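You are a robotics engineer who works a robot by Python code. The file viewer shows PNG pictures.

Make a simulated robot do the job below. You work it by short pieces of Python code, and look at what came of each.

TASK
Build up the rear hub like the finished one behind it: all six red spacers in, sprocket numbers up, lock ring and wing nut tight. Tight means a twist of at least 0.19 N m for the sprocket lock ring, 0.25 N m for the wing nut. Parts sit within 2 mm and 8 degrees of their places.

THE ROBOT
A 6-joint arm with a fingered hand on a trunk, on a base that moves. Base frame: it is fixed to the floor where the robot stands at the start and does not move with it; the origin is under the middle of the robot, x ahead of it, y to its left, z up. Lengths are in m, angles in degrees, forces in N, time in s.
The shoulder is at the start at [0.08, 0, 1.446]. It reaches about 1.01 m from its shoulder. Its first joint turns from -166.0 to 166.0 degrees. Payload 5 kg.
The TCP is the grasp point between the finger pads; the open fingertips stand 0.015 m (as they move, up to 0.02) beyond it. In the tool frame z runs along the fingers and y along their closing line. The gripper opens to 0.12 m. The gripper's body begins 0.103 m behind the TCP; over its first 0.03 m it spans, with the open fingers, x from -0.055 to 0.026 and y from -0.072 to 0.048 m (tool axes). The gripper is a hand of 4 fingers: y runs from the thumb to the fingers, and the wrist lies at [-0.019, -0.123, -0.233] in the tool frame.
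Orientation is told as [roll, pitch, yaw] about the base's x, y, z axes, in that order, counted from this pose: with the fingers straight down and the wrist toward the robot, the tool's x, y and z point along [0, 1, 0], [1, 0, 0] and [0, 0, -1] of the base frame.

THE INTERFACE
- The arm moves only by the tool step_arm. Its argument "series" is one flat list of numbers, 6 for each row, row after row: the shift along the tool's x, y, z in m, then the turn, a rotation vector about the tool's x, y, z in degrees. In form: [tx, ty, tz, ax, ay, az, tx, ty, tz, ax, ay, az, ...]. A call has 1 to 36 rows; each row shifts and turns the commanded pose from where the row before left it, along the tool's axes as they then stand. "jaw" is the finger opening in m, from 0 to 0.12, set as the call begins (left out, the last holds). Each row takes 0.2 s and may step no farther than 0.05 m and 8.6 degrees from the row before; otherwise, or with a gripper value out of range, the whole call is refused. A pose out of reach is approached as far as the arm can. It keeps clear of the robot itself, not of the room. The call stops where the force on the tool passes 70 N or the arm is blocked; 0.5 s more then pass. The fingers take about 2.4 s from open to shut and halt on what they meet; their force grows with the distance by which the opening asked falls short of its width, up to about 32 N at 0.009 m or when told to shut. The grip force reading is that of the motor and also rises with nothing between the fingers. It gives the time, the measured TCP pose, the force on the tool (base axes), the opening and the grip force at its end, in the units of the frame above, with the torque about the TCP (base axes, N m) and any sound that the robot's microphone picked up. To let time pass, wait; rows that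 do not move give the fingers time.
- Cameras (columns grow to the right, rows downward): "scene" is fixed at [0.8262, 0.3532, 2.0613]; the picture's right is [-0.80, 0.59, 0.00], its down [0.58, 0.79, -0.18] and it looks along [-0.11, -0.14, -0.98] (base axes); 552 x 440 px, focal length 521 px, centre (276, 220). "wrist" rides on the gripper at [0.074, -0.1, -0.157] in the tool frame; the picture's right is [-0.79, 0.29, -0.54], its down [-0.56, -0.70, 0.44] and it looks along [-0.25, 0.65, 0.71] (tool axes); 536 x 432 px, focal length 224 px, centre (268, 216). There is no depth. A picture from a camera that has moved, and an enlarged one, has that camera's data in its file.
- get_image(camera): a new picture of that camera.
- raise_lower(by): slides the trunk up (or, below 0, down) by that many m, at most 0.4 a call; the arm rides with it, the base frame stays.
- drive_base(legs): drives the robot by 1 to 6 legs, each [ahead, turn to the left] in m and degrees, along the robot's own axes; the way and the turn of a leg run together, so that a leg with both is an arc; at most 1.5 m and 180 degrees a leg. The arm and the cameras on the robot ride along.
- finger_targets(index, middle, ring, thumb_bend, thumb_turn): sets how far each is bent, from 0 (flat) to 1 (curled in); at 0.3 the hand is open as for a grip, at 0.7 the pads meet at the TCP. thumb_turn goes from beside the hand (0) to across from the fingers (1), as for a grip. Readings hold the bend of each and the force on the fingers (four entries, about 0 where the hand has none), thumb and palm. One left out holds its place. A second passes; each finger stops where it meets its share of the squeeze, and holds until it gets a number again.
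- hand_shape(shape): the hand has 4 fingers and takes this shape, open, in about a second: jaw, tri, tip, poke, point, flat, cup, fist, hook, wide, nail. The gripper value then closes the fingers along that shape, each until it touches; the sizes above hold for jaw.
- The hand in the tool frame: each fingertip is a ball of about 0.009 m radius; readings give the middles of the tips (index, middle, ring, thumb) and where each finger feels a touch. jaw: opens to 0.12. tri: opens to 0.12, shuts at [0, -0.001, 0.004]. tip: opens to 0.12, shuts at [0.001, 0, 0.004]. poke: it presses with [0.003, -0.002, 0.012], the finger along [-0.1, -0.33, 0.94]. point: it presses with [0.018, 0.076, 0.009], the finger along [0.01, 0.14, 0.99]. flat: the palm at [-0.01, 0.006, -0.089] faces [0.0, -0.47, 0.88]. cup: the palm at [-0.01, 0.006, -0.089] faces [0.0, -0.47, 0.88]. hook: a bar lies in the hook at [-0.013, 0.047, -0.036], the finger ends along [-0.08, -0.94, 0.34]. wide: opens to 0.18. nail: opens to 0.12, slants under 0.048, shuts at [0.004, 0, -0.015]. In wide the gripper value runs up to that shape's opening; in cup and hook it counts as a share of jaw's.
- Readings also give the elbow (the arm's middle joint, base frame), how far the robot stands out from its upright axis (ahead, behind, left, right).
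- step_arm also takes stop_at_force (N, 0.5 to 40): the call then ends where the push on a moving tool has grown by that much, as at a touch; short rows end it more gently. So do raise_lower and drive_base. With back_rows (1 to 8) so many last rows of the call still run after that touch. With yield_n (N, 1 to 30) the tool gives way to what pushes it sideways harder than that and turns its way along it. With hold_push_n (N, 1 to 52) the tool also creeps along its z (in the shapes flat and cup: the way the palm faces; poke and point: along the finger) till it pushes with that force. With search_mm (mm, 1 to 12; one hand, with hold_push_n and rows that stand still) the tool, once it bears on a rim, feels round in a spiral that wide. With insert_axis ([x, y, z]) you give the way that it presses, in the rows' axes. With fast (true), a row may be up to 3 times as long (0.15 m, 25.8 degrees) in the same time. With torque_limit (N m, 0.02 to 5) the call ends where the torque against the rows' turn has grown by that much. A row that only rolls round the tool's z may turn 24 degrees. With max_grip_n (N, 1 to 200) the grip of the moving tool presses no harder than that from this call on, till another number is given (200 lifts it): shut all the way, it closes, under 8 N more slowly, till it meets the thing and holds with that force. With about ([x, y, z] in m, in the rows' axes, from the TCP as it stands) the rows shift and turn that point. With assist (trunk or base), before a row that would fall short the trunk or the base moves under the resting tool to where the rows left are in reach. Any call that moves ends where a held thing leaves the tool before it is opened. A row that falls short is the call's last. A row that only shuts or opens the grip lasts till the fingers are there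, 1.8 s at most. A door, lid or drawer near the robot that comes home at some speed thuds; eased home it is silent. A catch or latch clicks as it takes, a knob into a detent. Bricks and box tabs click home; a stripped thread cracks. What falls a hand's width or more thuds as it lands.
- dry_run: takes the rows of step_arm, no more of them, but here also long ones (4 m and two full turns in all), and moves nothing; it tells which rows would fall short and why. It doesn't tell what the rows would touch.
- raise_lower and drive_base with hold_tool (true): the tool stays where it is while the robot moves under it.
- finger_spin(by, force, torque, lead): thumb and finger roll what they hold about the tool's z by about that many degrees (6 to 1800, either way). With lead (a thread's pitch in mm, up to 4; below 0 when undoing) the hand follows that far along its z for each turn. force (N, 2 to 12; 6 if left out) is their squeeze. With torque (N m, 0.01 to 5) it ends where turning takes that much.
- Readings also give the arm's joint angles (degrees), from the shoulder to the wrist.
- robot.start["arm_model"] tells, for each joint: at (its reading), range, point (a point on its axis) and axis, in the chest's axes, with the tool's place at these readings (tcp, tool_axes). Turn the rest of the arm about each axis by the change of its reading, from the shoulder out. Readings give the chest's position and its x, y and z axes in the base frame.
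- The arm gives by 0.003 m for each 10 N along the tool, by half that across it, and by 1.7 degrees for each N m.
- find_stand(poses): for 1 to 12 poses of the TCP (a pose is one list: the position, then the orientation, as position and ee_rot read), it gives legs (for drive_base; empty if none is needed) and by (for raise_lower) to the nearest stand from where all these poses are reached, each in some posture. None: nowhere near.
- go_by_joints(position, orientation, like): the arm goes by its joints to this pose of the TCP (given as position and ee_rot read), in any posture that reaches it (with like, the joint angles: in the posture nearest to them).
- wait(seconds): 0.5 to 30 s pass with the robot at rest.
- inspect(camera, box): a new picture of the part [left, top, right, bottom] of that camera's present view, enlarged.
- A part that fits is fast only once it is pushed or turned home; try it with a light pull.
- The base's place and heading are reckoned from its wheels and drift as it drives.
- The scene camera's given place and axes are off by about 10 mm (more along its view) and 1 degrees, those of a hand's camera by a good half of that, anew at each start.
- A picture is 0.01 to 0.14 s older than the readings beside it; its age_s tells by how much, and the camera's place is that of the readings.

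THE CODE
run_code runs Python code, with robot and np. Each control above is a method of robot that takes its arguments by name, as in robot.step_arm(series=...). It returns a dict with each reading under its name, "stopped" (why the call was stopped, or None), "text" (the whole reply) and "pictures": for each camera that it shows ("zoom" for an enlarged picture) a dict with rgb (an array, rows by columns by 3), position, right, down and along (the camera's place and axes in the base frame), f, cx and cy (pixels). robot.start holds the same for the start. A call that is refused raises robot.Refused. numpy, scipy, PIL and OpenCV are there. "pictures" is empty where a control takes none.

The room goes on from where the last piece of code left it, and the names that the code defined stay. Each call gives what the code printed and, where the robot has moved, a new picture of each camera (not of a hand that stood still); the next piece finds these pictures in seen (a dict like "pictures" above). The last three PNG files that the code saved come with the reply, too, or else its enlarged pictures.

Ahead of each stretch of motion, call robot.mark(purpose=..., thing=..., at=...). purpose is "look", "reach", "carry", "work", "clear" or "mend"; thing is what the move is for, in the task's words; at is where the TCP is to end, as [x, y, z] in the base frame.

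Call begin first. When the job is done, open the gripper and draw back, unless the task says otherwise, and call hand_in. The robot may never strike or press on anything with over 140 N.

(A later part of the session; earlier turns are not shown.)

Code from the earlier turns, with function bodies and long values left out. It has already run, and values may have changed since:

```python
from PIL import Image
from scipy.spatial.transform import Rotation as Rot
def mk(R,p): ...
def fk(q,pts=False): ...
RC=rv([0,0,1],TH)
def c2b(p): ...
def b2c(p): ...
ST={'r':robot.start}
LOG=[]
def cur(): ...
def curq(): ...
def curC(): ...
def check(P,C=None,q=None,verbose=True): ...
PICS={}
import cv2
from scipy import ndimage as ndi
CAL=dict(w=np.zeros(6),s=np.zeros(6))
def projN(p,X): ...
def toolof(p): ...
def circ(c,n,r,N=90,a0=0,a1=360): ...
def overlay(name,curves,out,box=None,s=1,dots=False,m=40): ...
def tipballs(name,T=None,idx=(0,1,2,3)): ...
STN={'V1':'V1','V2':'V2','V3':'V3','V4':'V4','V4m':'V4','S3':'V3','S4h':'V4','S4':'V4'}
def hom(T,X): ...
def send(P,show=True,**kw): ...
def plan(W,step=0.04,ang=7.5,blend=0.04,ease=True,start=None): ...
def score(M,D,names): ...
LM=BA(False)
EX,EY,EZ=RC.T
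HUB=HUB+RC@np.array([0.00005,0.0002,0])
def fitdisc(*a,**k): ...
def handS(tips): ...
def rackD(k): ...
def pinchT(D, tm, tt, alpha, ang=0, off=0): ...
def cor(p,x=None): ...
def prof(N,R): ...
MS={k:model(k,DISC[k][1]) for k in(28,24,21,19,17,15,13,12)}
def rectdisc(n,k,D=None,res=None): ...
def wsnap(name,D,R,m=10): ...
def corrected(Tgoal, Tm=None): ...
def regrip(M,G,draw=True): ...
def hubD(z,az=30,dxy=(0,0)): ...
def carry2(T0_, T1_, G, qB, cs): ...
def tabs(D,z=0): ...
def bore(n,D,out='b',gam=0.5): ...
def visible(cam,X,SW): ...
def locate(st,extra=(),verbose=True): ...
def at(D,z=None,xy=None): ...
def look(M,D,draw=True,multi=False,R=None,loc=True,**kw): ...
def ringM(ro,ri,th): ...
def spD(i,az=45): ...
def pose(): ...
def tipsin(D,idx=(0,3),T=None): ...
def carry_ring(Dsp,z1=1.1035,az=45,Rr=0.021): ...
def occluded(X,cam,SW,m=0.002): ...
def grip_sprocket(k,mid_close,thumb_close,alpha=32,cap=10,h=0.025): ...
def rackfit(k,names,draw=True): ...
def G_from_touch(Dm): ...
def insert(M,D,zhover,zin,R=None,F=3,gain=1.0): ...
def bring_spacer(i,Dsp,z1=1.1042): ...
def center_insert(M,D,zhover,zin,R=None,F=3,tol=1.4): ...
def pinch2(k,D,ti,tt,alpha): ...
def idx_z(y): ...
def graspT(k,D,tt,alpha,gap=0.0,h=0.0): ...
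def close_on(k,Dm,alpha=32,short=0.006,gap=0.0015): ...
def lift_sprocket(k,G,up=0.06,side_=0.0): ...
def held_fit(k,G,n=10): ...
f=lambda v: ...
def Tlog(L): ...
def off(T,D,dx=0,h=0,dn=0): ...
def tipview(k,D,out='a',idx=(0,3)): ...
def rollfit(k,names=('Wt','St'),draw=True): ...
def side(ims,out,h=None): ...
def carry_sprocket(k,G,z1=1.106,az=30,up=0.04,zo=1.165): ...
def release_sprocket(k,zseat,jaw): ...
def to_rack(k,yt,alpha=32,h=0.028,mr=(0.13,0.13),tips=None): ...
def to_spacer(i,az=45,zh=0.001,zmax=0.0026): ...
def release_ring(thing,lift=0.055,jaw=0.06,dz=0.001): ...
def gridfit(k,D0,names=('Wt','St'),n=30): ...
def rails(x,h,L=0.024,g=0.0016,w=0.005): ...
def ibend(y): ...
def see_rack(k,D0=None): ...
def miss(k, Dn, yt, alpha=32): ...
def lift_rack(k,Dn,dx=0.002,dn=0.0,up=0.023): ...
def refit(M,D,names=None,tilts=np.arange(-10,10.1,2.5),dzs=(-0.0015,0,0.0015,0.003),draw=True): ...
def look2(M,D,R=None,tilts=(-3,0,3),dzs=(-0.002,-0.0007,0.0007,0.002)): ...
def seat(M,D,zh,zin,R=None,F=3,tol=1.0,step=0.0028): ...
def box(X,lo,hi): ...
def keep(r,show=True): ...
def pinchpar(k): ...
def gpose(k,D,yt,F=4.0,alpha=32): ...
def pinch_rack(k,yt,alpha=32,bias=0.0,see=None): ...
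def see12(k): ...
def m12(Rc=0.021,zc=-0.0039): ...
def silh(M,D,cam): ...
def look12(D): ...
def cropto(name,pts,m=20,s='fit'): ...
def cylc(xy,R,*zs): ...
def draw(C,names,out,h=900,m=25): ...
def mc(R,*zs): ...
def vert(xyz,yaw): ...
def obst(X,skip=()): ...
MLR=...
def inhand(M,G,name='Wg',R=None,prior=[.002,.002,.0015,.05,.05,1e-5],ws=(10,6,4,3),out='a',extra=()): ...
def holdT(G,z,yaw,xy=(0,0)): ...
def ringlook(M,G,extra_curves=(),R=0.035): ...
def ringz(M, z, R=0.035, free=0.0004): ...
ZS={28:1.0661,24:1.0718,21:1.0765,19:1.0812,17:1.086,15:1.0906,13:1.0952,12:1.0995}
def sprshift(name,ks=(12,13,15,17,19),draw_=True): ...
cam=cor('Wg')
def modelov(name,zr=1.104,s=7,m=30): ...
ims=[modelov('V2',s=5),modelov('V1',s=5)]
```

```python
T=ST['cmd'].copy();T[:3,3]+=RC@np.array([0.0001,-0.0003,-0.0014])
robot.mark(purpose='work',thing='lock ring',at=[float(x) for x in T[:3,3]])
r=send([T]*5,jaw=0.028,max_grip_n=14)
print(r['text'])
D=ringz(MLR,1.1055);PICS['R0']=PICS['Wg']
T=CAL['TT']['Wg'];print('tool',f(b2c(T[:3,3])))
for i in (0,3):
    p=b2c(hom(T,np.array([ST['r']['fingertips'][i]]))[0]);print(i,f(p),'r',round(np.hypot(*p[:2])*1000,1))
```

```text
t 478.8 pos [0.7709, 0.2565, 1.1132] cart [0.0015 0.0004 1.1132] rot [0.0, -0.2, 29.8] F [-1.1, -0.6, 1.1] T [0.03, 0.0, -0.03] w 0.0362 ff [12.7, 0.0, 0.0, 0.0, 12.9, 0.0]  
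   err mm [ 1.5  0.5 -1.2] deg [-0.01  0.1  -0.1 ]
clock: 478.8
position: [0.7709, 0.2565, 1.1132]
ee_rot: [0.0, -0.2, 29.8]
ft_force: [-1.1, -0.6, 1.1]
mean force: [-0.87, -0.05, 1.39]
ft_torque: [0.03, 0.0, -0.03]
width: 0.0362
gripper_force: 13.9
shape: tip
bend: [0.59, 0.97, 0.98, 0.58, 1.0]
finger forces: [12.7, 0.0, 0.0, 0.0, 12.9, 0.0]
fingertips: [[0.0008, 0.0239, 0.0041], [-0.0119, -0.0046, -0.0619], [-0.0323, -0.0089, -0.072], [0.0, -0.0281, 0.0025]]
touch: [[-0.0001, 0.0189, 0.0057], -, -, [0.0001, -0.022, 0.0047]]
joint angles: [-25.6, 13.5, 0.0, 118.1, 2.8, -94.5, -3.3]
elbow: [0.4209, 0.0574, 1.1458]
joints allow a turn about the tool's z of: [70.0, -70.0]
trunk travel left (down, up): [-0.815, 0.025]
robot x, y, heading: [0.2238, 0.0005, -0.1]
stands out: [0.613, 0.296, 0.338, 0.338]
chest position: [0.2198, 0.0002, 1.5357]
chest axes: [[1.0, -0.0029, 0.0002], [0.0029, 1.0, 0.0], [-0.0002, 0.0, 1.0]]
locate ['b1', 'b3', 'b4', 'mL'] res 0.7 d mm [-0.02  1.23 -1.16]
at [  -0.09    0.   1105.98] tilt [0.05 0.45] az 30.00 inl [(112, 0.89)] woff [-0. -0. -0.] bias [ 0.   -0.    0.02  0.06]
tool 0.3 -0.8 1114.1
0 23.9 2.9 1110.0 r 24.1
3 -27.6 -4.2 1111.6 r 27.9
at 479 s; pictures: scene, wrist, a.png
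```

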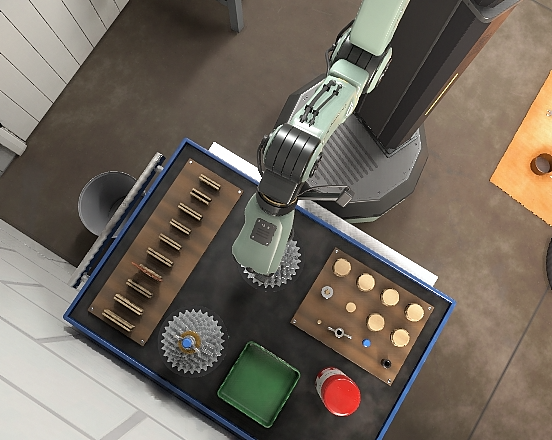

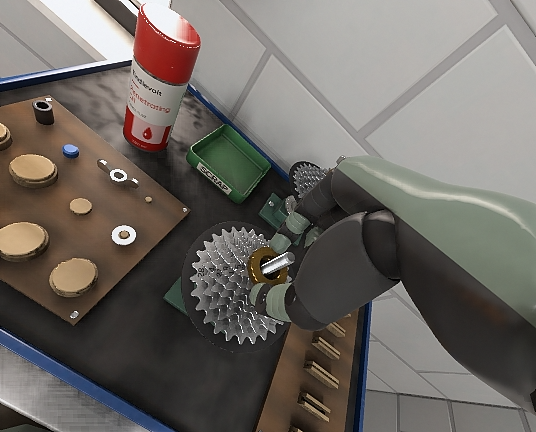

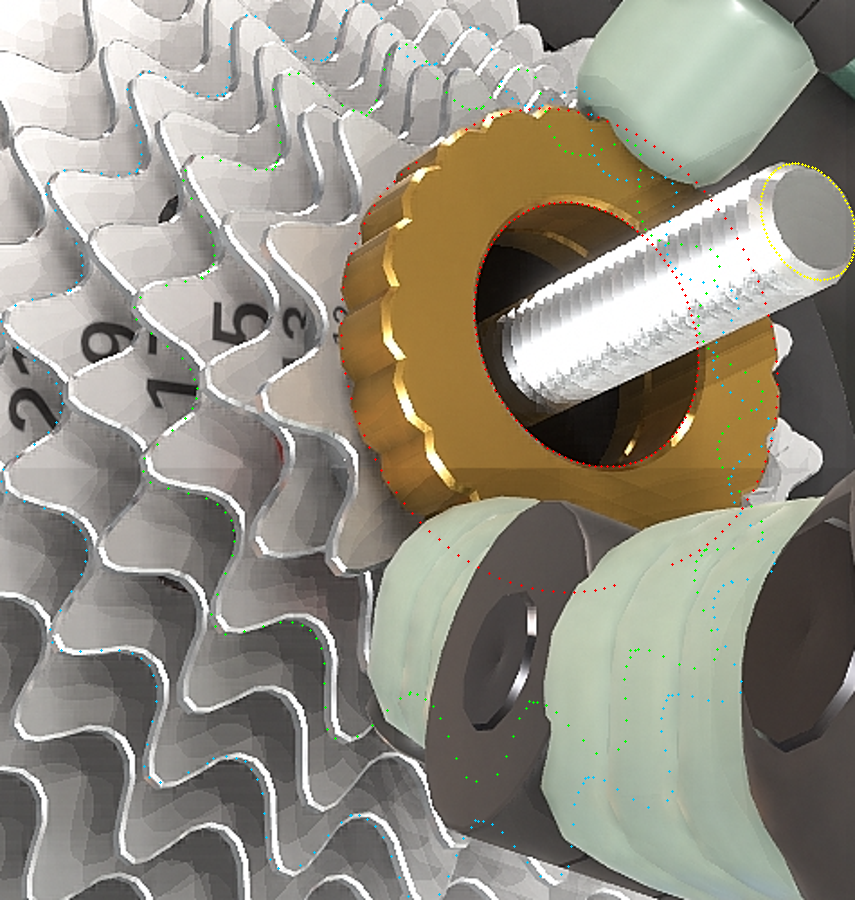

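```python
r=keep(robot.step_arm(series=[0,0,0,0,0,2.0]*24,torque_limit=0.26));ST['cmd']=cur()
print(r['text'])
D=ringz(MLR,1.1055);PICS['R1']=PICS['Wg']
```

```text
t 486.1 pos [0.7693, 0.2564, 1.1136] cart [-0.      0.0009  1.1136] rot [0.2, -0.4, -17.8] F [0.3, -1.0, 2.5] T [-0.03, -0.05, 0.01] w 0.0281 ff [5.2, 0.0, 0.1, 0.0, 2.8, 0.0]  
clock: 486.1
position: [0.7693, 0.2564, 1.1136]
ee_rot: [0.2, -0.4, -17.8]
ft_force: [0.3, -1.0, 2.5]
ft_torque: [-0.03, -0.05, 0.01]
width: 0.0281
gripper_force: 1.3
shape: tip
bend: [0.59, 0.98, 1.0, 0.6, 1.0]
finger forces: [5.2, 0.0, 0.1, 0.0, 2.8, 0.0]
fingertips: [[0.001, 0.0232, 0.0055], [-0.0117, -0.0038, -0.0649], [-0.033, -0.0072, -0.074], [-0.0031, -0.0248, 0.0035]]
touch: [[-0.0022, 0.0234, 0.0118], -, -, [-0.0031, -0.0207, 0.0032]]
joint angles: [-38.8, 16.8, 0.0, 113.1, -31.4, -104.5, 41.6]
elbow: [0.4223, 0.0977, 1.1579]
joints allow a turn about the tool's z of: [20.0, -120.0]
trunk travel left (down, up): [-0.815, 0.025]
robot x, y, heading: [0.2238, 0.0005, -0.1]
stands out: [0.603, 0.296, 0.382, 0.338]
chest position: [0.2199, -0.0, 1.5357]
chest axes: [[1.0, -0.0029, 0.0002], [0.0029, 1.0, 0.0002], [-0.0002, -0.0002, 1.0]]
locate ['rnl', 'b4', 'mL'] res 0.8 d mm [0.57 1.08 0.99]
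at [  -0.36   -0.05 1105.68] tilt [-0.02 -0.22] az 30.00 inl [(108, 0.87)] woff [-0. -0.  0.] bias [-0.   -0.    0.07  0.09]
at 486 s; pictures: scene, wrist, a.png
```

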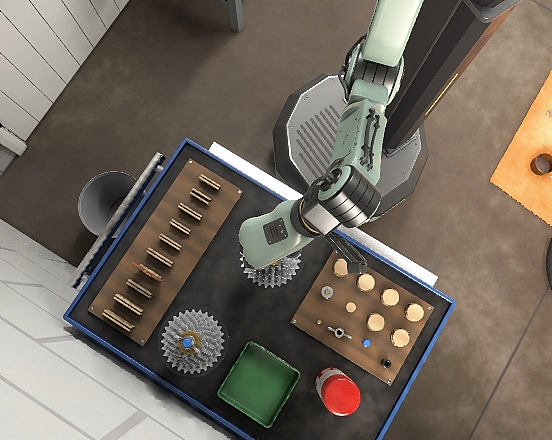

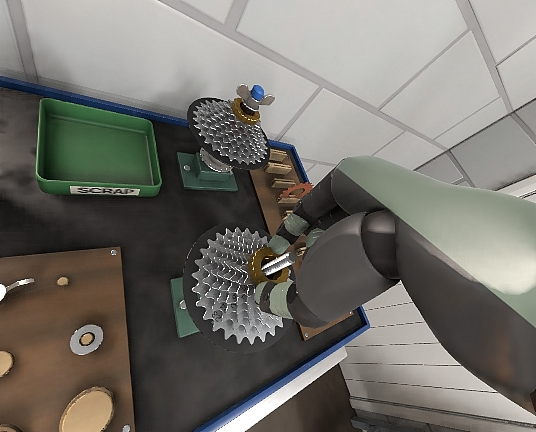

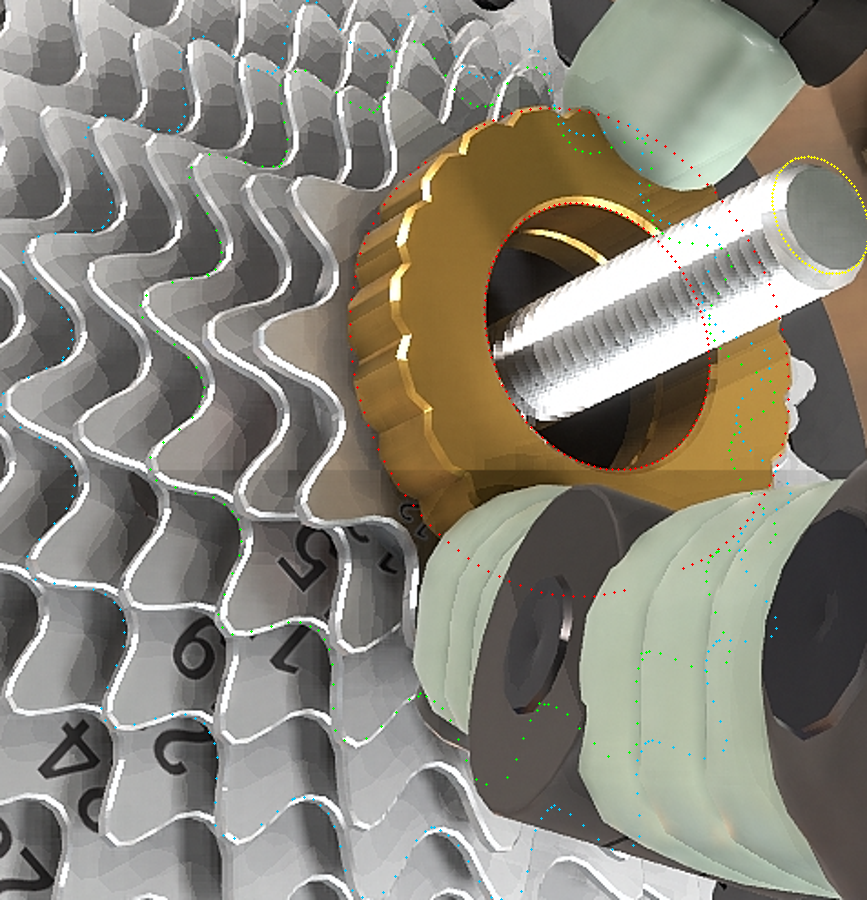

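```python
def unwrap(name,z,r0=0.017,r1=0.022,a0=0,a1=360,xy=(0,0),cam=None):
    cam=cor(name) if cam is None else cam;A=np.radians(np.arange(a0,a1,0.25));Rr=np.arange(r1,r0,-0.00005)
    X=np.stack([xy[0]+Rr[:,None]*np.cos(A),xy[1]+Rr[:,None]*np.sin(A),np.full((len(Rr),len(A)),z)],-1).reshape(-1,3)
    U=projN(cam,X@RC.T+HUB).reshape(len(Rr),len(A),2).astype(np.float32)-.5
    return cv2.remap(cam['rgb'],U[...,0],U[...,1],cv2.INTER_CUBIC)
print(c2b([0,0,1.1]),np.array([0,0,1.1])@RC.T+HUB)
T1=CAL['TT']['Wg'].copy();STN['R1']='R1';CAL['TT']['R1']=T1
for i in (0,3):
    p=b2c(hom(T1,np.array([ST['r']['fingertips'][i]]))[0]);print(i,f(p),'r',round(np.hypot(*p[:2])*1000,1))
print('tool',f(b2c(T1[:3,3])))
# R0: camera from its stated place, shifted as located then
T0=toolof('R0');T0[:3,3]+=RC@np.array([-0.02,1.23,-1.16])/1000;STN['R0']='R0';CAL['TT']['R0']=T0
ims=[]
for n in('R0','R1'):
    D=fitdisc(MLR,hubD(1.1058),[n],ws=(6,4,3),wsig=1e-5,prior=[.001,.001,1e-5,1e-4,1e-4,1e-5]);c=b2c(D[:3,3])
    ims.append(unwrap(n,1.1093,xy=c[:2]))
Image.fromarray(np.vstack(ims)).save('a.png')
side([Image.fromarray(PICS[n]['rgb']) for n in('R0','R1')],'b',h=1000)
```

```text
[0.7697 0.2556 1.1   ] [0.7697 0.2556 1.1   ]
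0 17.8 -14.1 1108.4 r 22.7
3 -21.2 14.2 1110.2 r 25.5
tool -0.4 0.3 1113.8
at [   0.03   -0.03 1105.8 ] tilt [0. 0.] az 30.00 inl [(112, 0.89)] woff [ 0. -0.  0.] bias [ 0.    0.   -0.01  0.08]
at [  -0.38    0.   1105.8 ] tilt [ 0. -0.] az 30.00 inl [(108, 0.87)] woff [-0. -0.  0.] bias [0.   0.   0.08 0.11]
at 486 s; pictures: a.png, b.png
```

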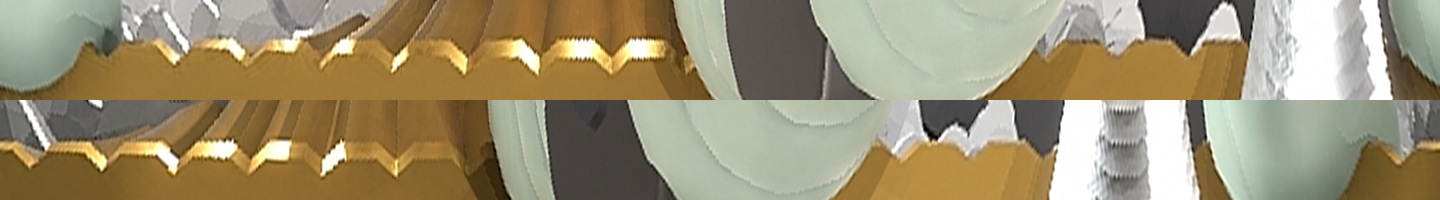

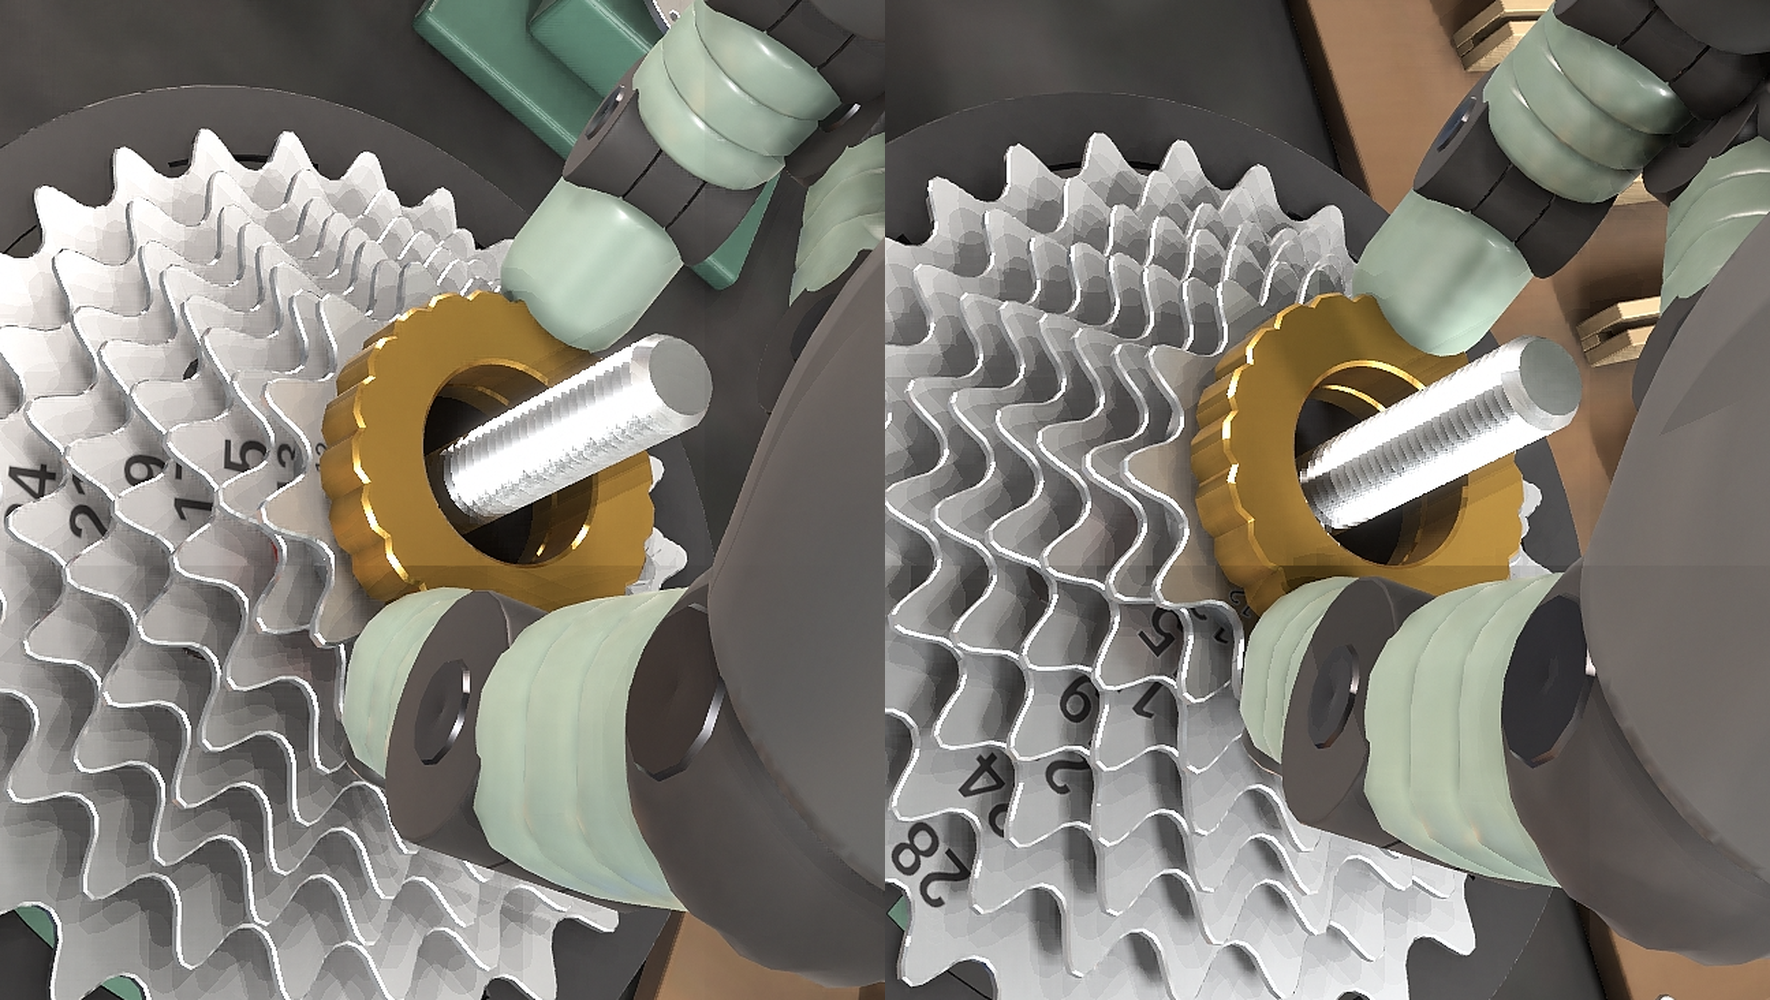

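```python
ims=[]
for n in('R0','R1'):
    p=PICS[n];T=CAL['TT'][n];C=tipballs(n,T,idx=(0,3))+cylc((0,0),0.02,1.1093,1.1023)
    x0=p['cx']-130;y0=p['cy']+70
    print(p['cx'],p['cy'],p['rgb'].shape)
    ims.append(overlay(n,C,None,box=(int(x0),int(y0),int(x0)+330,int(y0)+500),s=2.5))
side(ims,'a')
```

```text
360 30 (732, 648, 3)
342 30 (732, 648, 3)
at 486 s; pictures: a.png
```

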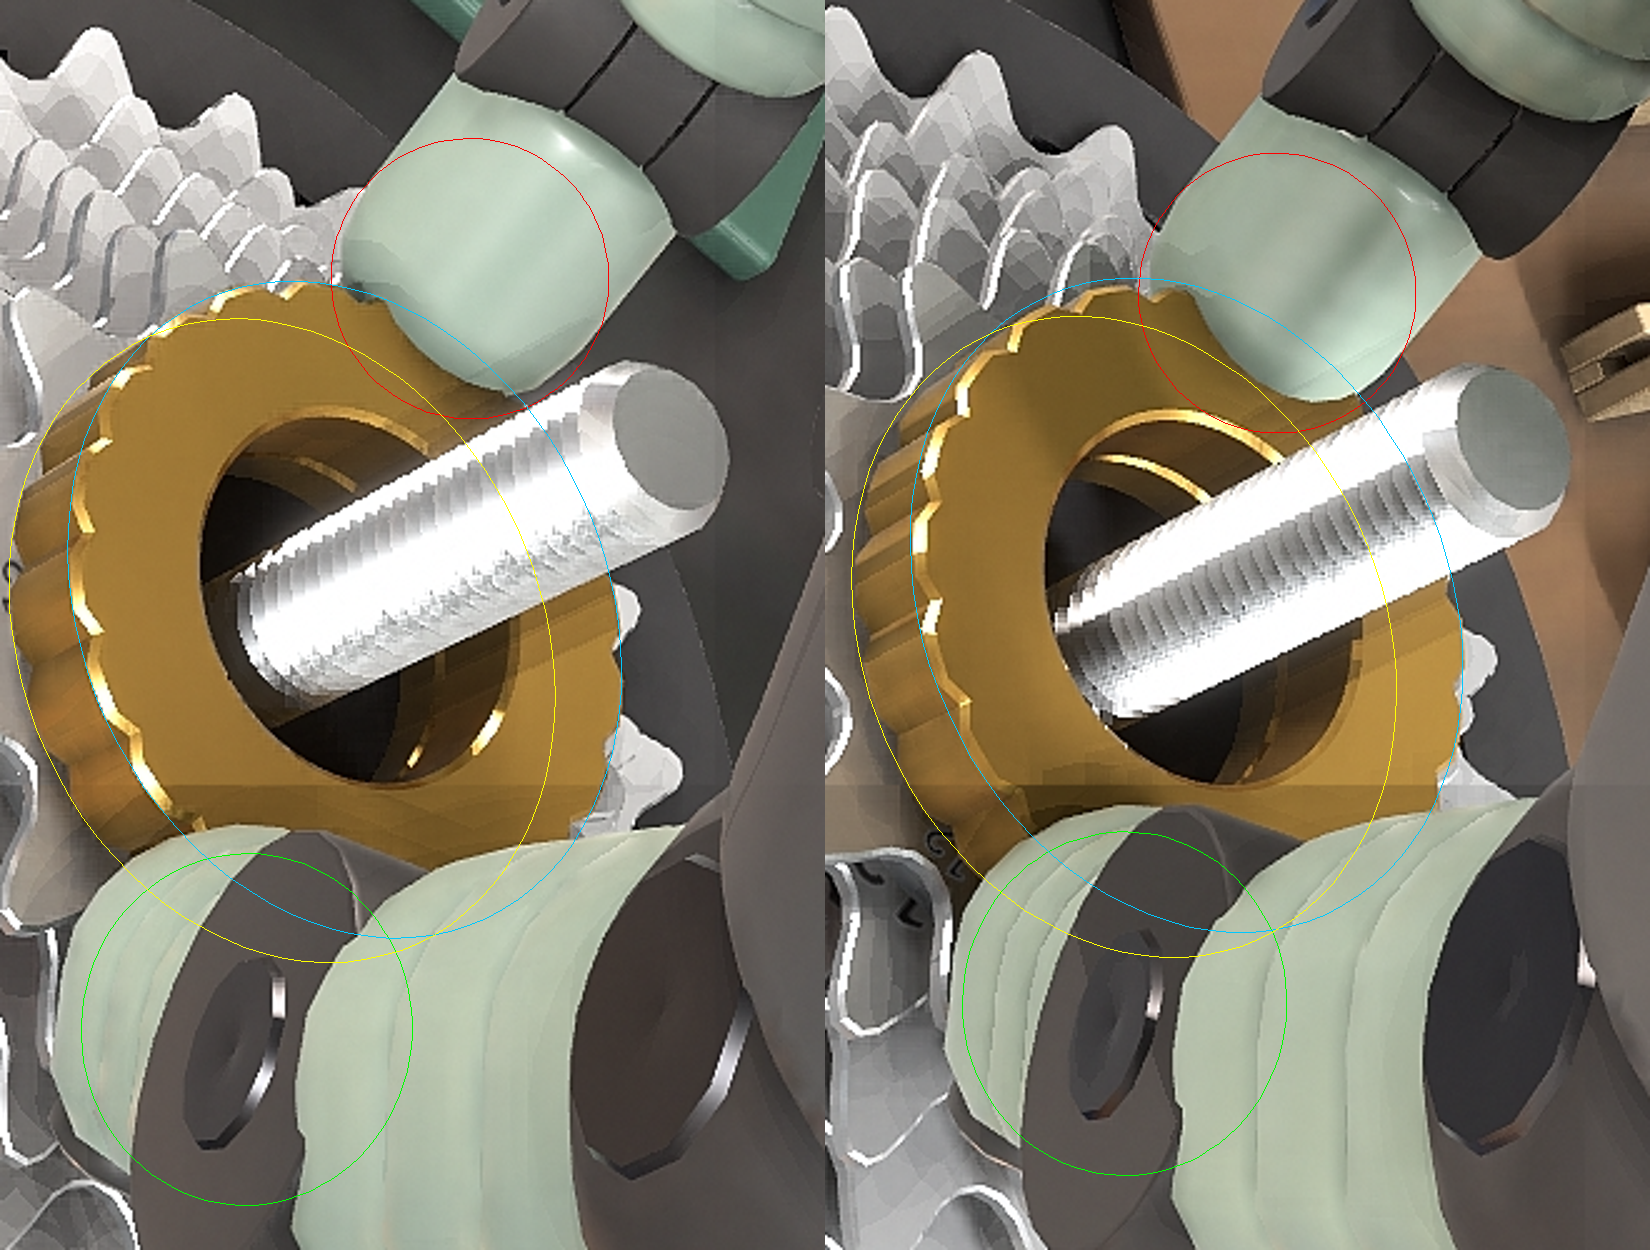

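```python
robot.mark(purpose='mend',thing='lock ring',at=[float(x) for x in cur()[:3,3]+0.0008*EZ])
T=ST['cmd'].copy();T[2,3]+=0.0008
r=send([T]*4,jaw=0.018,max_grip_n=14)
print(r['text'])
D=ringz(MLR,1.1055);PICS['R2']=PICS['Wg'];STN['R2']='R2';T=CAL['TT']['R2']=CAL['TT']['Wg'].copy()
print('tool',f(b2c(T[:3,3])))
for i in (0,3):
    p=b2c(hom(T,np.array([ST['r']['fingertips'][i]]))[0]);print(i,f(p),'r',round(np.hypot(*p[:2])*1000,1))
```

```text
t 487.2 pos [0.7692, 0.2564, 1.1135] cart [-0.0001  0.001   1.1135] rot [0.1, -0.6, -18.0] F [-0.4, 0.2, 2.6] T [-0.02, -0.15, 0.01] w 0.0271 ff [15.2, 0.0, 0.0, 0.0, 13.6, 0.0]  
   err mm [-0.1  0.  -0.9] deg [-0.21 -0.09 -0.2 ]
clock: 487.2
position: [0.7692, 0.2564, 1.1135]
ee_rot: [0.1, -0.6, -18.0]
ft_force: [-0.4, 0.2, 2.6]
mean force: [-0.49, -1.49, 2.44]
ft_torque: [-0.02, -0.15, 0.01]
width: 0.0271
gripper_force: 14.6
shape: tip
bend: [0.6, 1.0, 1.0, 0.61, 1.0]
finger forces: [15.2, 0.0, 0.0, 0.0, 13.6, 0.0]
fingertips: [[0.001, 0.0232, 0.0055], [-0.0114, -0.0021, -0.0672], [-0.033, -0.005, -0.0771], [-0.0025, -0.0239, 0.003]]
touch: [[-0.0028, 0.024, 0.0124], -, -, [-0.0034, -0.0192, 0.0044]]
joint angles: [-38.9, 16.7, 0.0, 113.1, -31.6, -104.4, 41.7]
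elbow: [0.4212, 0.0952, 1.156]
joints allow a turn about the tool's z of: [20.0, -120.0]
trunk travel left (down, up): [-0.815, 0.025]
robot x, y, heading: [0.2238, 0.0005, -0.1]
stands out: [0.603, 0.296, 0.383, 0.338]
chest position: [0.2197, -0.0001, 1.5357]
chest axes: [[1.0, -0.0029, 0.0003], [0.0029, 1.0, 0.0002], [-0.0003, -0.0002, 1.0]]
locate ['rnl', 'b4', 'mL'] res 1.0 d mm [ 0.67 -0.09  0.89]
at [  -0.41   -0.05 1105.32] tilt [-0.12  0.16] az 30.00 inl [(100, 0.89)] woff [-0. -0. -0.] bias [ 0.   -0.    0.1   0.06]
tool -0.8 0.5 1113.7
0 17.5 -13.9 1108.4 r 22.3
3 -20.4 14.3 1110.4 r 24.9
at 487 s; pictures: scene, wrist, a.png
```

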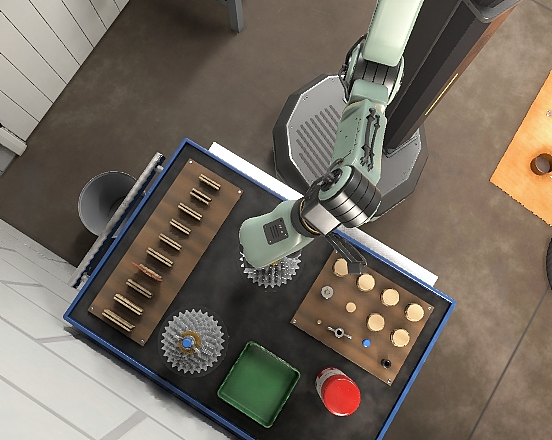

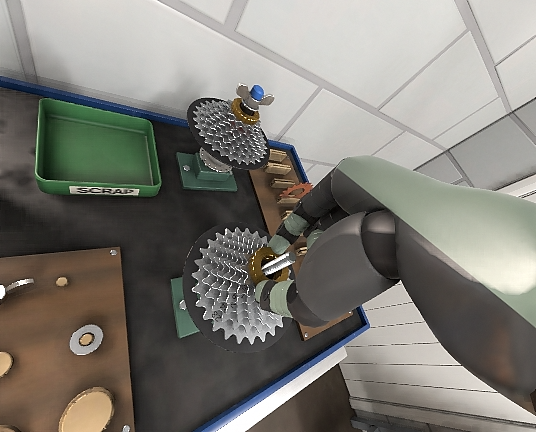

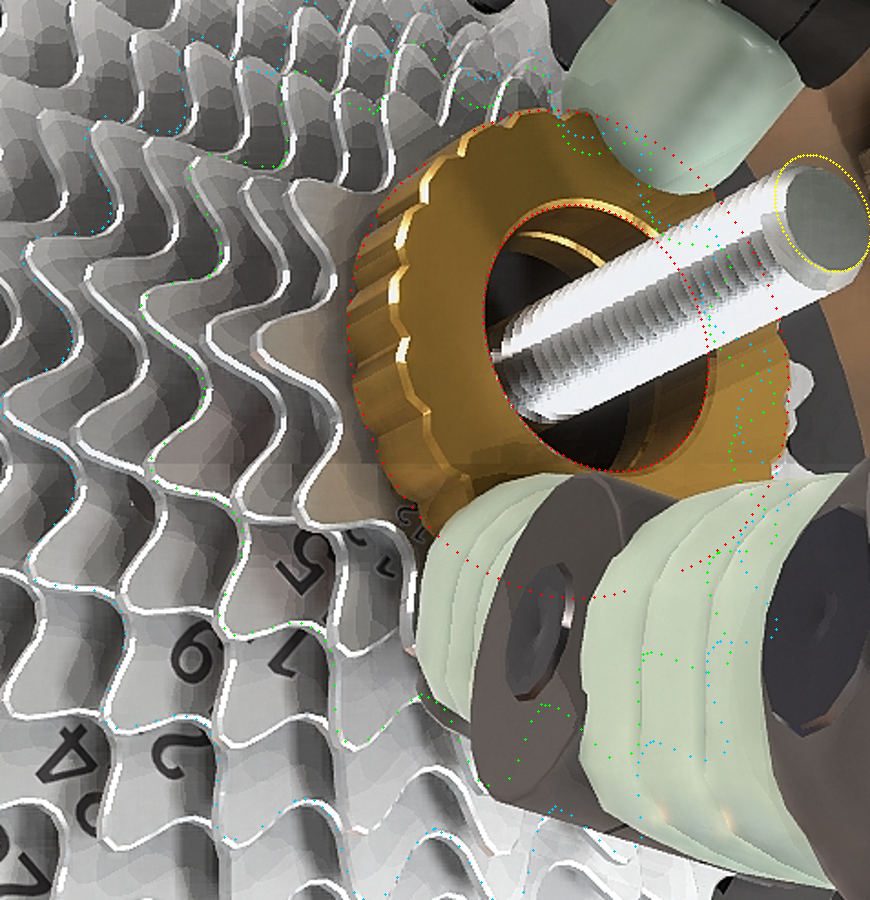

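```python
A=vert([0,0,1.1157],40)
robot.mark(purpose='mend',thing='lock ring',at=[float(x) for x in A[:3,3]])
T=ST['cmd'].copy();T[2,3]+=0.0015
P=[ST['cmd'].copy(),T,T]+plan(A,ang=7.5,start=T)
check(P)
r=send(P,jaw=0.048)
print(r['text'])
def tipstate(name='Wg'):
    T=CAL['TT'][name];print('tool',f(b2c(T[:3,3])))
    for i in (0,3):
        p=b2c(hom(T,np.array([ST['r']['fingertips'][i]]))[0]);print(i,f(p),'r',round(np.hypot(*p[:2])*1000,1))
D=ringz(MLR,1.1055);tipstate()
```

```text
rows 13 margin -30 err 0.9006 maxdq 141.3 end q [ -26.  -16.  -13. -180.  -26.  202.]
t 491.3 pos [0.7696, 0.2559, 1.1157] cart [0.0001 0.0004 1.1157] rot [-0.1, 0.2, 40.1] F [0.5, -1.2, 0.1] T [0.0, 0.02, -0.01] w 0.0499 ff [0.1, 0.0, 0.0, 0.1, 0.0, 0.0]  
   err mm [0.1 0.4 0. ] deg [-0.15  0.16  0.1 ]
clock: 491.3
position: [0.7696, 0.2559, 1.1157]
ee_rot: [-0.1, 0.2, 40.1]
ft_force: [0.5, -1.2, 0.1]
ft_torque: [0.0, 0.02, -0.01]
width: 0.0499
gripper_force: 0.0
shape: tip
bend: [0.53, 0.93, 0.95, 0.53, 1.0]
finger forces: [0.1, 0.0, 0.0, 0.1, 0.0, 0.0]
fingertips: [[0.0004, 0.0346, 0.0046], [-0.0112, -0.0038, -0.0561], [-0.0333, -0.0076, -0.0652], [-0.0003, -0.0346, 0.0032]]
joint angles: [-22.8, 14.8, 0.0, 116.8, 10.4, -96.1, -13.0]
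elbow: [0.4304, 0.0529, 1.1567]
joints allow a turn about the tool's z of: [80.0, -60.0]
trunk travel left (down, up): [-0.815, 0.025]
robot x, y, heading: [0.2238, 0.0005, -0.1]
stands out: [0.617, 0.296, 0.338, 0.338]
chest position: [0.22, 0.0002, 1.5357]
chest axes: [[1.0, -0.0029, 0.0001], [0.0029, 1.0, 0.0], [-0.0001, 0.0, 1.0]]
locate ['b1', 'b4'] res 0.6 d mm [-0.66  0.17  0.15]
at [  -0.07   -0.04 1105.88] tilt [-0.32 -0.08] az 30.00 inl [(152, 0.91)] woff [-0. -0. -0.] bias [-0.   -0.    0.05  0.1 ]
tool 0.1 -1.9 1115.2
0 33.0 8.6 1110.3 r 34.1
3 -32.9 -12.4 1112.2 r 35.2
at 491 s; pictures: scene, wrist, a.png
```

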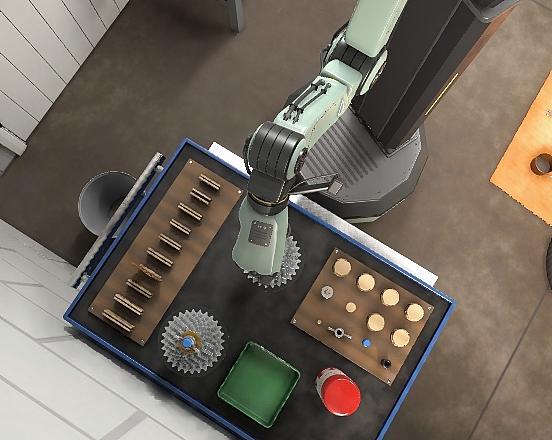

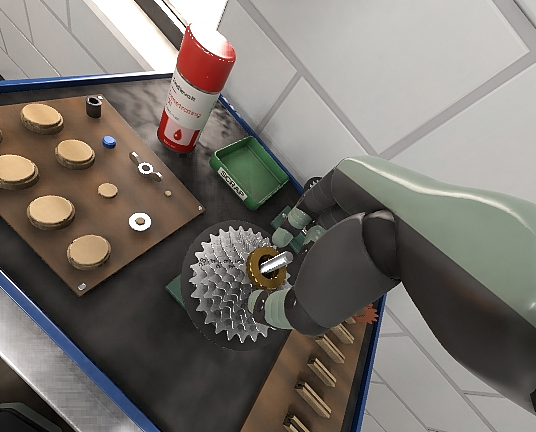

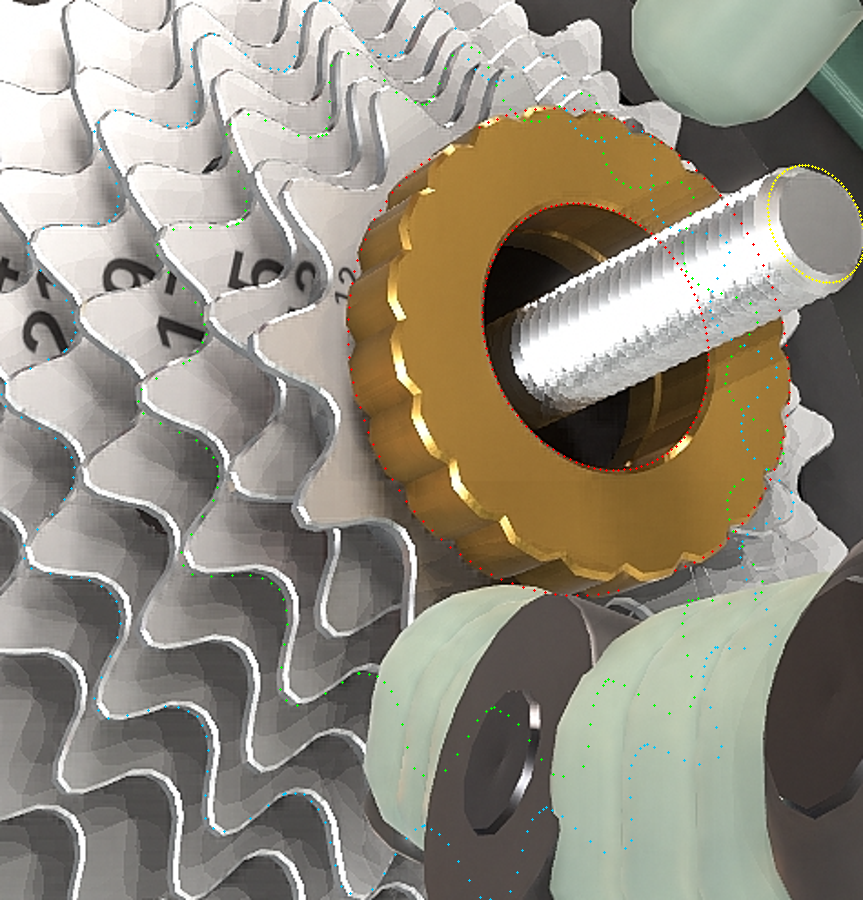

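```python
am=robot.start['arm_model']
T0=mk(Rot.from_matrix(np.array(am['tool_axes']).T).as_matrix(),np.array(am['tcp']))
print(f((curC()@fk(curq()))[:3,3]-cur()[:3,3]))
import types,dis
used={}
def gl(code):
    s={i.argval for i in dis.get_instructions(code) if i.opname=='LOAD_GLOBAL'}
    for c in code.co_consts:
        if isinstance(c,types.CodeType): s|=gl(c)
    return s
for k,v in list(globals().items()):
    if isinstance(v,types.FunctionType) and v.__globals__ is globals():
        for g in gl(v.__code__):
            if g in globals() and not isinstance(globals()[g],(types.FunctionType,types.ModuleType,type)): used.setdefault(g,[]).append(k)
print({k:v[:3] for k,v in used.items()})
for L in LOG[-22:]:
    print(L['clock'],b2c(L['position']).round(4),L['width'],L['bend'],L['finger forces'],L['fingertips'][0],L['fingertips'][3],L.get('touch'))
```

```text
-0.3 -0.5 -0.5
{'PICS': ['zoom', 'hires', 'show'], 'robot': ['zoom', 'hires', 'settle'], 'JA': ['fk'], 'T0': ['fk'], 'JP': ['fk'], 'q0': ['fk'], 'R0': ['rpy2R', 'R2rpy', 'flatR'], 'HUB': ['c2b', 'b2c', 'setframe'], 'RC': ['c2b', 'b2c', 'CT'], 'JR': ['marg'], 'ST': ['cur', 'curq', 'curC'], 'JI': ['curq'], 'CAM': ['camat', 'cor', 'BA'], 'OBS': ['adj', 'BA'], 'CAL': ['cor', 'BA', '_cor'], 'STN': ['cor', 'BA', 'snap'], 'TP0': ['BA'], 'TOBS': ['BA'], 'FOBS': ['BA'], 'LM': ['BA', 'setframe', 'locate'], 'TH': ['setframe'], 'PARTS': ['obst'], 'EZ': ['snap', 'level', 'locate'], 'TOOTH': ['prof'], 'ZT': ['occluded', 'bore', '_obst'], 'EY': ['multifit', 'lift_sprocket'], 'EX': ['multifit'], 'CNT': ['look', 'refit', 'look2'], 'DISC': ['rackD', 'rectdisc', 'grip_sprocket'], 'ZB': ['rackD', 'rails', '_obst'], 'MS': ['rectdisc', 'grip_sprocket', 'rackfit'], 'LR': ['locate'], 'SPX': ['spD'], 'QR': ['to_rack'], 'RD': ['to_rack',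 'grip_sprocket', 'see_rack'], 'INRACK': ['lift_sprocket', 'lift_rack', '_obst'], 'QP': ['carry_sprocket'], 'back': ['release_sprocket', 'to_spacer'], 'STACK': ['release_sprocket', '_obst'], 'TT_': ['to_spacer'], 'TI': ['to_spacer'], 'JT': ['to_spacer'], 'MR': ['bring_spacer'], 'rng': ['held_fit', 'gridfit'], 'LOG': ['_keep'], 'ZS': ['sprshift'], 'MLR': ['modelov']}
364.5 [0.0107 0.0077 1.1133] 0.051 [0.64, 0.13, 0.09, 0.54, 0.99] [5.9, 0.0, 0.1, 0.1, 5.8, 0.0] [0.0073, 0.0192, 0.0041] [-0.0006, -0.0461, 0.0039] [[0.0055, 0.0139, 0.004], None, None, [-0.0003, -0.039, 0.0036]]
365.6 [0.0087 0.0092 1.1113] 0.051 [0.64, 0.13, 0.09, 0.54, 0.99] [5.8, 0.0, 0.0, 0.1, 5.7, 0.0] [0.0073, 0.0192, 0.0041] [-0.0006, -0.0461, 0.0039] [[0.0054, 0.0125, 0.0036], None, None, [-0.0001, -0.0397, 0.0041]]
366.7 [0.0089 0.009  1.11  ] 0.051 [0.64, 0.13, 0.09, 0.54, 0.99] [5.7, 0.0, 0.0, 0.0, 5.9, 0.0] [0.0073, 0.0192, 0.0041] [-0.0006, -0.0461, 0.0039] [[0.0061, 0.0119, 0.004], None, None, [-0.0001, -0.0387, 0.0041]]
367.4 [0.0106 0.0084 1.1089] 0.051 [0.65, 0.13, 0.09, 0.54, 0.99] [5.6, 0.1, 0.1, 0.1, 6.1, 0.1] [0.0068, 0.0198, 0.0034] [-0.0006, -0.0461, 0.0039] [[0.0061, 0.012, 0.0043], None, None, [0.0005, -0.0385, 0.0043]]
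368.4 [0.0106 0.0081 1.1093] 0.0671 [0.54, 0.13, 0.09, 0.4, 0.99] [0.1, 0.0, 0.1, 0.1, 0.6, 0.0] [0.0058, 0.0337, 0.0033] [-0.0012, -0.0485, 0.003] [None, None, None, [-0.0002, -0.0399, 0.0031]]
369.3 [0.0107 0.0083 1.1092] 0.0955 [0.39, 0.38, 0.38, 0.38, 0.98] [0.0, 0.1, 0.0, 0.0, 0.0, 0.0] [0.0077, 0.0559, 0.0044] [0.0006, -0.0582, 0.0035] [None, None, None, None]
372.3 [-0.0068  0.1914  1.0244] 0.0954 [0.39, 0.38, 0.38, 0.38, 0.98] [0.0, 0.0, 0.0, 0.0, 0.1, 0.1] [0.0077, 0.0559, 0.0044] [0.0006, -0.0582, 0.0035] [None, None, None, None]
373.2 [-0.0069  0.1911  1.0247] 0.1128 [0.31, 0.9, 0.93, 0.33, 0.98] [0.0, 0.0, 0.1, 0.0, 0.0, 0.1] [0.0011, 0.0675, 0.0036] [-0.001, -0.0691, 0.0022] [None, None, None, None]
381.2 [-0.0089  0.1932  0.985 ] 0.0519 [0.51, 0.93, 0.95, 0.53, 1.0] [0.0, 0.0, 0.0, 0.1, 0.1, 0.0] [-0.0002, 0.036, 0.0051] [0.0004, -0.0376, 0.003] [None, None, None, None]
382.3 [-0.0088  0.1933  0.9847] 0.036 [0.58, 0.96, 0.98, 0.58, 1.0] [7.3, 0.0, 0.0, 0.0, 7.3, 0.0] [-0.0007, 0.0254, 0.0053] [0.0006, -0.0274, 0.0035] [[0.0006, 0.02, 0.0053], None, None, [0.0001, -0.02, 0.0024]]
385.7 [-0.0009 -0.0016  1.1647] 0.0357 [0.58, 1.0, 1.0, 0.58, 1.0] [7.3, 0.0, 0.0, 0.0, 7.4, 0.0] [-0.0007, 0.0254, 0.0053] [0.0006, -0.0274, 0.0035] [[0.0007, 0.0202, 0.0049], None, None, [-0.0002, -0.0205, 0.0033]]
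386.9 [ 0.0012 -0.0005  1.1197] 0.0357 [0.58, 1.0, 1.0, 0.58, 1.0] [7.3, 0.0, 0.0, 0.0, 7.3, 0.0] [-0.0007, 0.0254, 0.0053] [0.0006, -0.0274, 0.0035] [[0.0005, 0.02, 0.0047], None, None, [0.0009, -0.0203, 0.0028]]
387.6 [-0.0019  0.0015  1.1194] 0.0357 [0.58, 1.0, 1.0, 0.58, 1.0] [7.5, 0.0, 0.0, 0.1, 7.3, 0.1] [-0.0007, 0.0254, 0.0053] [0.0006, -0.0274, 0.0035] [[0.0005, 0.0202, 0.0054], None, None, [-0.0003, -0.0201, 0.0026]]
389.2 [0.0002 0.0025 1.1167] 0.0354 [0.58, 1.0, 1.0, 0.58, 1.0] [8.1, 0.0, 0.1, 0.0, 7.7, 0.0] [-0.0007, 0.0254, 0.0053] [0.0006, -0.0274, 0.0035] [[0.0002, 0.0194, 0.0056], None, None, [0.0001, -0.0206, 0.0034]]
409.8 [-0.0008  0.0003  1.1162] 0.0388 [0.56, 0.95, 0.97, 0.61, 1.0] [0.1, 0.0, 0.0, 0.0, 0.0, 0.0] [0.0102, 0.0288, 0.0046] [-0.0102, -0.029, 0.0042] [None, None, None, None]
471.4 [-0.0014  0.0018  1.1162] 0.0357 [0.57, 0.95, 0.97, 0.63, 1.0] [0.0, 0.0, 0.0, 0.1, 0.0, 0.1] [0.0102, 0.0288, 0.0046] [-0.0106, -0.0285, 0.0035] [None, None, None, None]
471.9 [0.0005 0.0003 1.114 ] 0.0434 [0.54, 0.93, 0.95, 0.55, 1.0] [0.1, 0.0, 0.1, 0.1, 0.0, 0.1] [0.0001, 0.031, 0.005] [-0.0005, -0.0316, 0.0028] [None, None, None, None]
477.2 [-0.0001  0.0002  1.1158] 0.0444 [0.56, 0.96, 0.98, 0.55, 1.0] [0.1, 0.0, 0.0, 0.0, 0.0, 0.0] [0.0002, 0.0296, 0.0038] [-0.0004, -0.0336, 0.0029] [None, None, None, None]
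478.8 [0.0015 0.0004 1.1132] 0.0362 [0.59, 0.97, 0.98, 0.58, 1.0] [12.7, 0.0, 0.0, 0.0, 12.9, 0.0] [0.0008, 0.0239, 0.0041] [0.0, -0.0281, 0.0025] [[-0.0001, 0.0189, 0.0057], None, None, [0.0001, -0.022, 0.0047]]
486.1 [-0.      0.0009  1.1136] 0.0281 [0.59, 0.98, 1.0, 0.6, 1.0] [5.2, 0.0, 0.1, 0.0, 2.8, 0.0] [0.001, 0.0232, 0.0055] [-0.0031, -0.0248, 0.0035] [[-0.0022, 0.0234, 0.0118], None, None, [-0.0031, -0.0207, 0.0032]]
487.2 [-0.0001  0.001   1.1135] 0.0271 [0.6, 1.0, 1.0, 0.61, 1.0] [15.2, 0.0, 0.0, 0.0, 13.6, 0.0] [0.001, 0.0232, 0.0055] [-0.0025, -0.0239, 0.003] [[-0.0028, 0.024, 0.0124], None, None, [-0.0034, -0.0192, 0.0044]]
491.3 [0.0001 0.0004 1.1157] 0.0499 [0.53, 0.93, 0.95, 0.53, 1.0] [0.1, 0.0, 0.0, 0.1, 0.0, 0.0] [0.0004, 0.0346, 0.0046] [-0.0003, -0.0346, 0.0032] [None, None, None, None]
at 491 s; pictures: none, as the robot has not moved
```

```python
T=ST['cmd'].copy();T[:3,3]+=RC@np.array([0,0.0008,-0.0006])
robot.mark(purpose='work',thing='lock ring',at=[float(x) for x in T[:3,3]])
r=send([T]*6,jaw=0.0,max_grip_n=26)
def rd(r=None):
    r=ST['r'] if r is None else r;print('   w',r['width'],'ff',r['finger forces'],'tips',r['fingertips'][0],r['fingertips'][3],'touch',r.get('touch'),'F',r.get('mean force',r['ft_force']),'T',r['ft_torque'])
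rd()
if r['finger forces'][0]>15 and r['width']>0.031 and r['touch'][0][2]<0.009:
    r=keep(robot.step_arm(series=[0,0,0,0,0,2.0]*4,torque_limit=0.25));ST['cmd']=cur();rd()
D=ringz(MLR,1.1055);tipstate()
```

```text
t 493.0 pos [0.7735, 0.2542, 1.1201] cart [ 0.003  -0.0027  1.1201] rot [0.1, -0.4, 39.5] F [2.7, 1.1, 15.0] T [0.09, -0.17, -0.09] w 0.0256 ff [46.2, 0.0, 0.0, 0.0, 25.1, 0.0]  
   err mm [ 3.  -3.5  5. ] deg [ 0.21 -0.35 -0.5 ]
   w 0.0256 ff [46.2, 0.0, 0.0, 0.0, 25.1, 0.0] tips [0.0056, 0.0167, 0.0042] [0.0017, -0.02, 0.0024] touch [[0.0048, 0.0175, 0.0124], None, None, [0.003, -0.0227, 0.0131]] F [1.93, -0.4, 4.39] T [0.09, -0.17, -0.09]
locate ['b1', 'b4'] res 0.4 d mm [ 1.03 -0.45  0.01]
at [  -0.15   -0.26 1104.65] tilt [-0.17  0.1 ] az 30.00 inl [(90, 0.87)] woff [-0. -0.  0.] bias [0.   0.   0.05 0.17]
tool 1.9 -3.8 1120.8
0 16.3 6.4 1116.7 r 17.5
3 -17.8 -7.8 1118.2 r 19.4
at 493 s; pictures: scene, wrist, a.png
```

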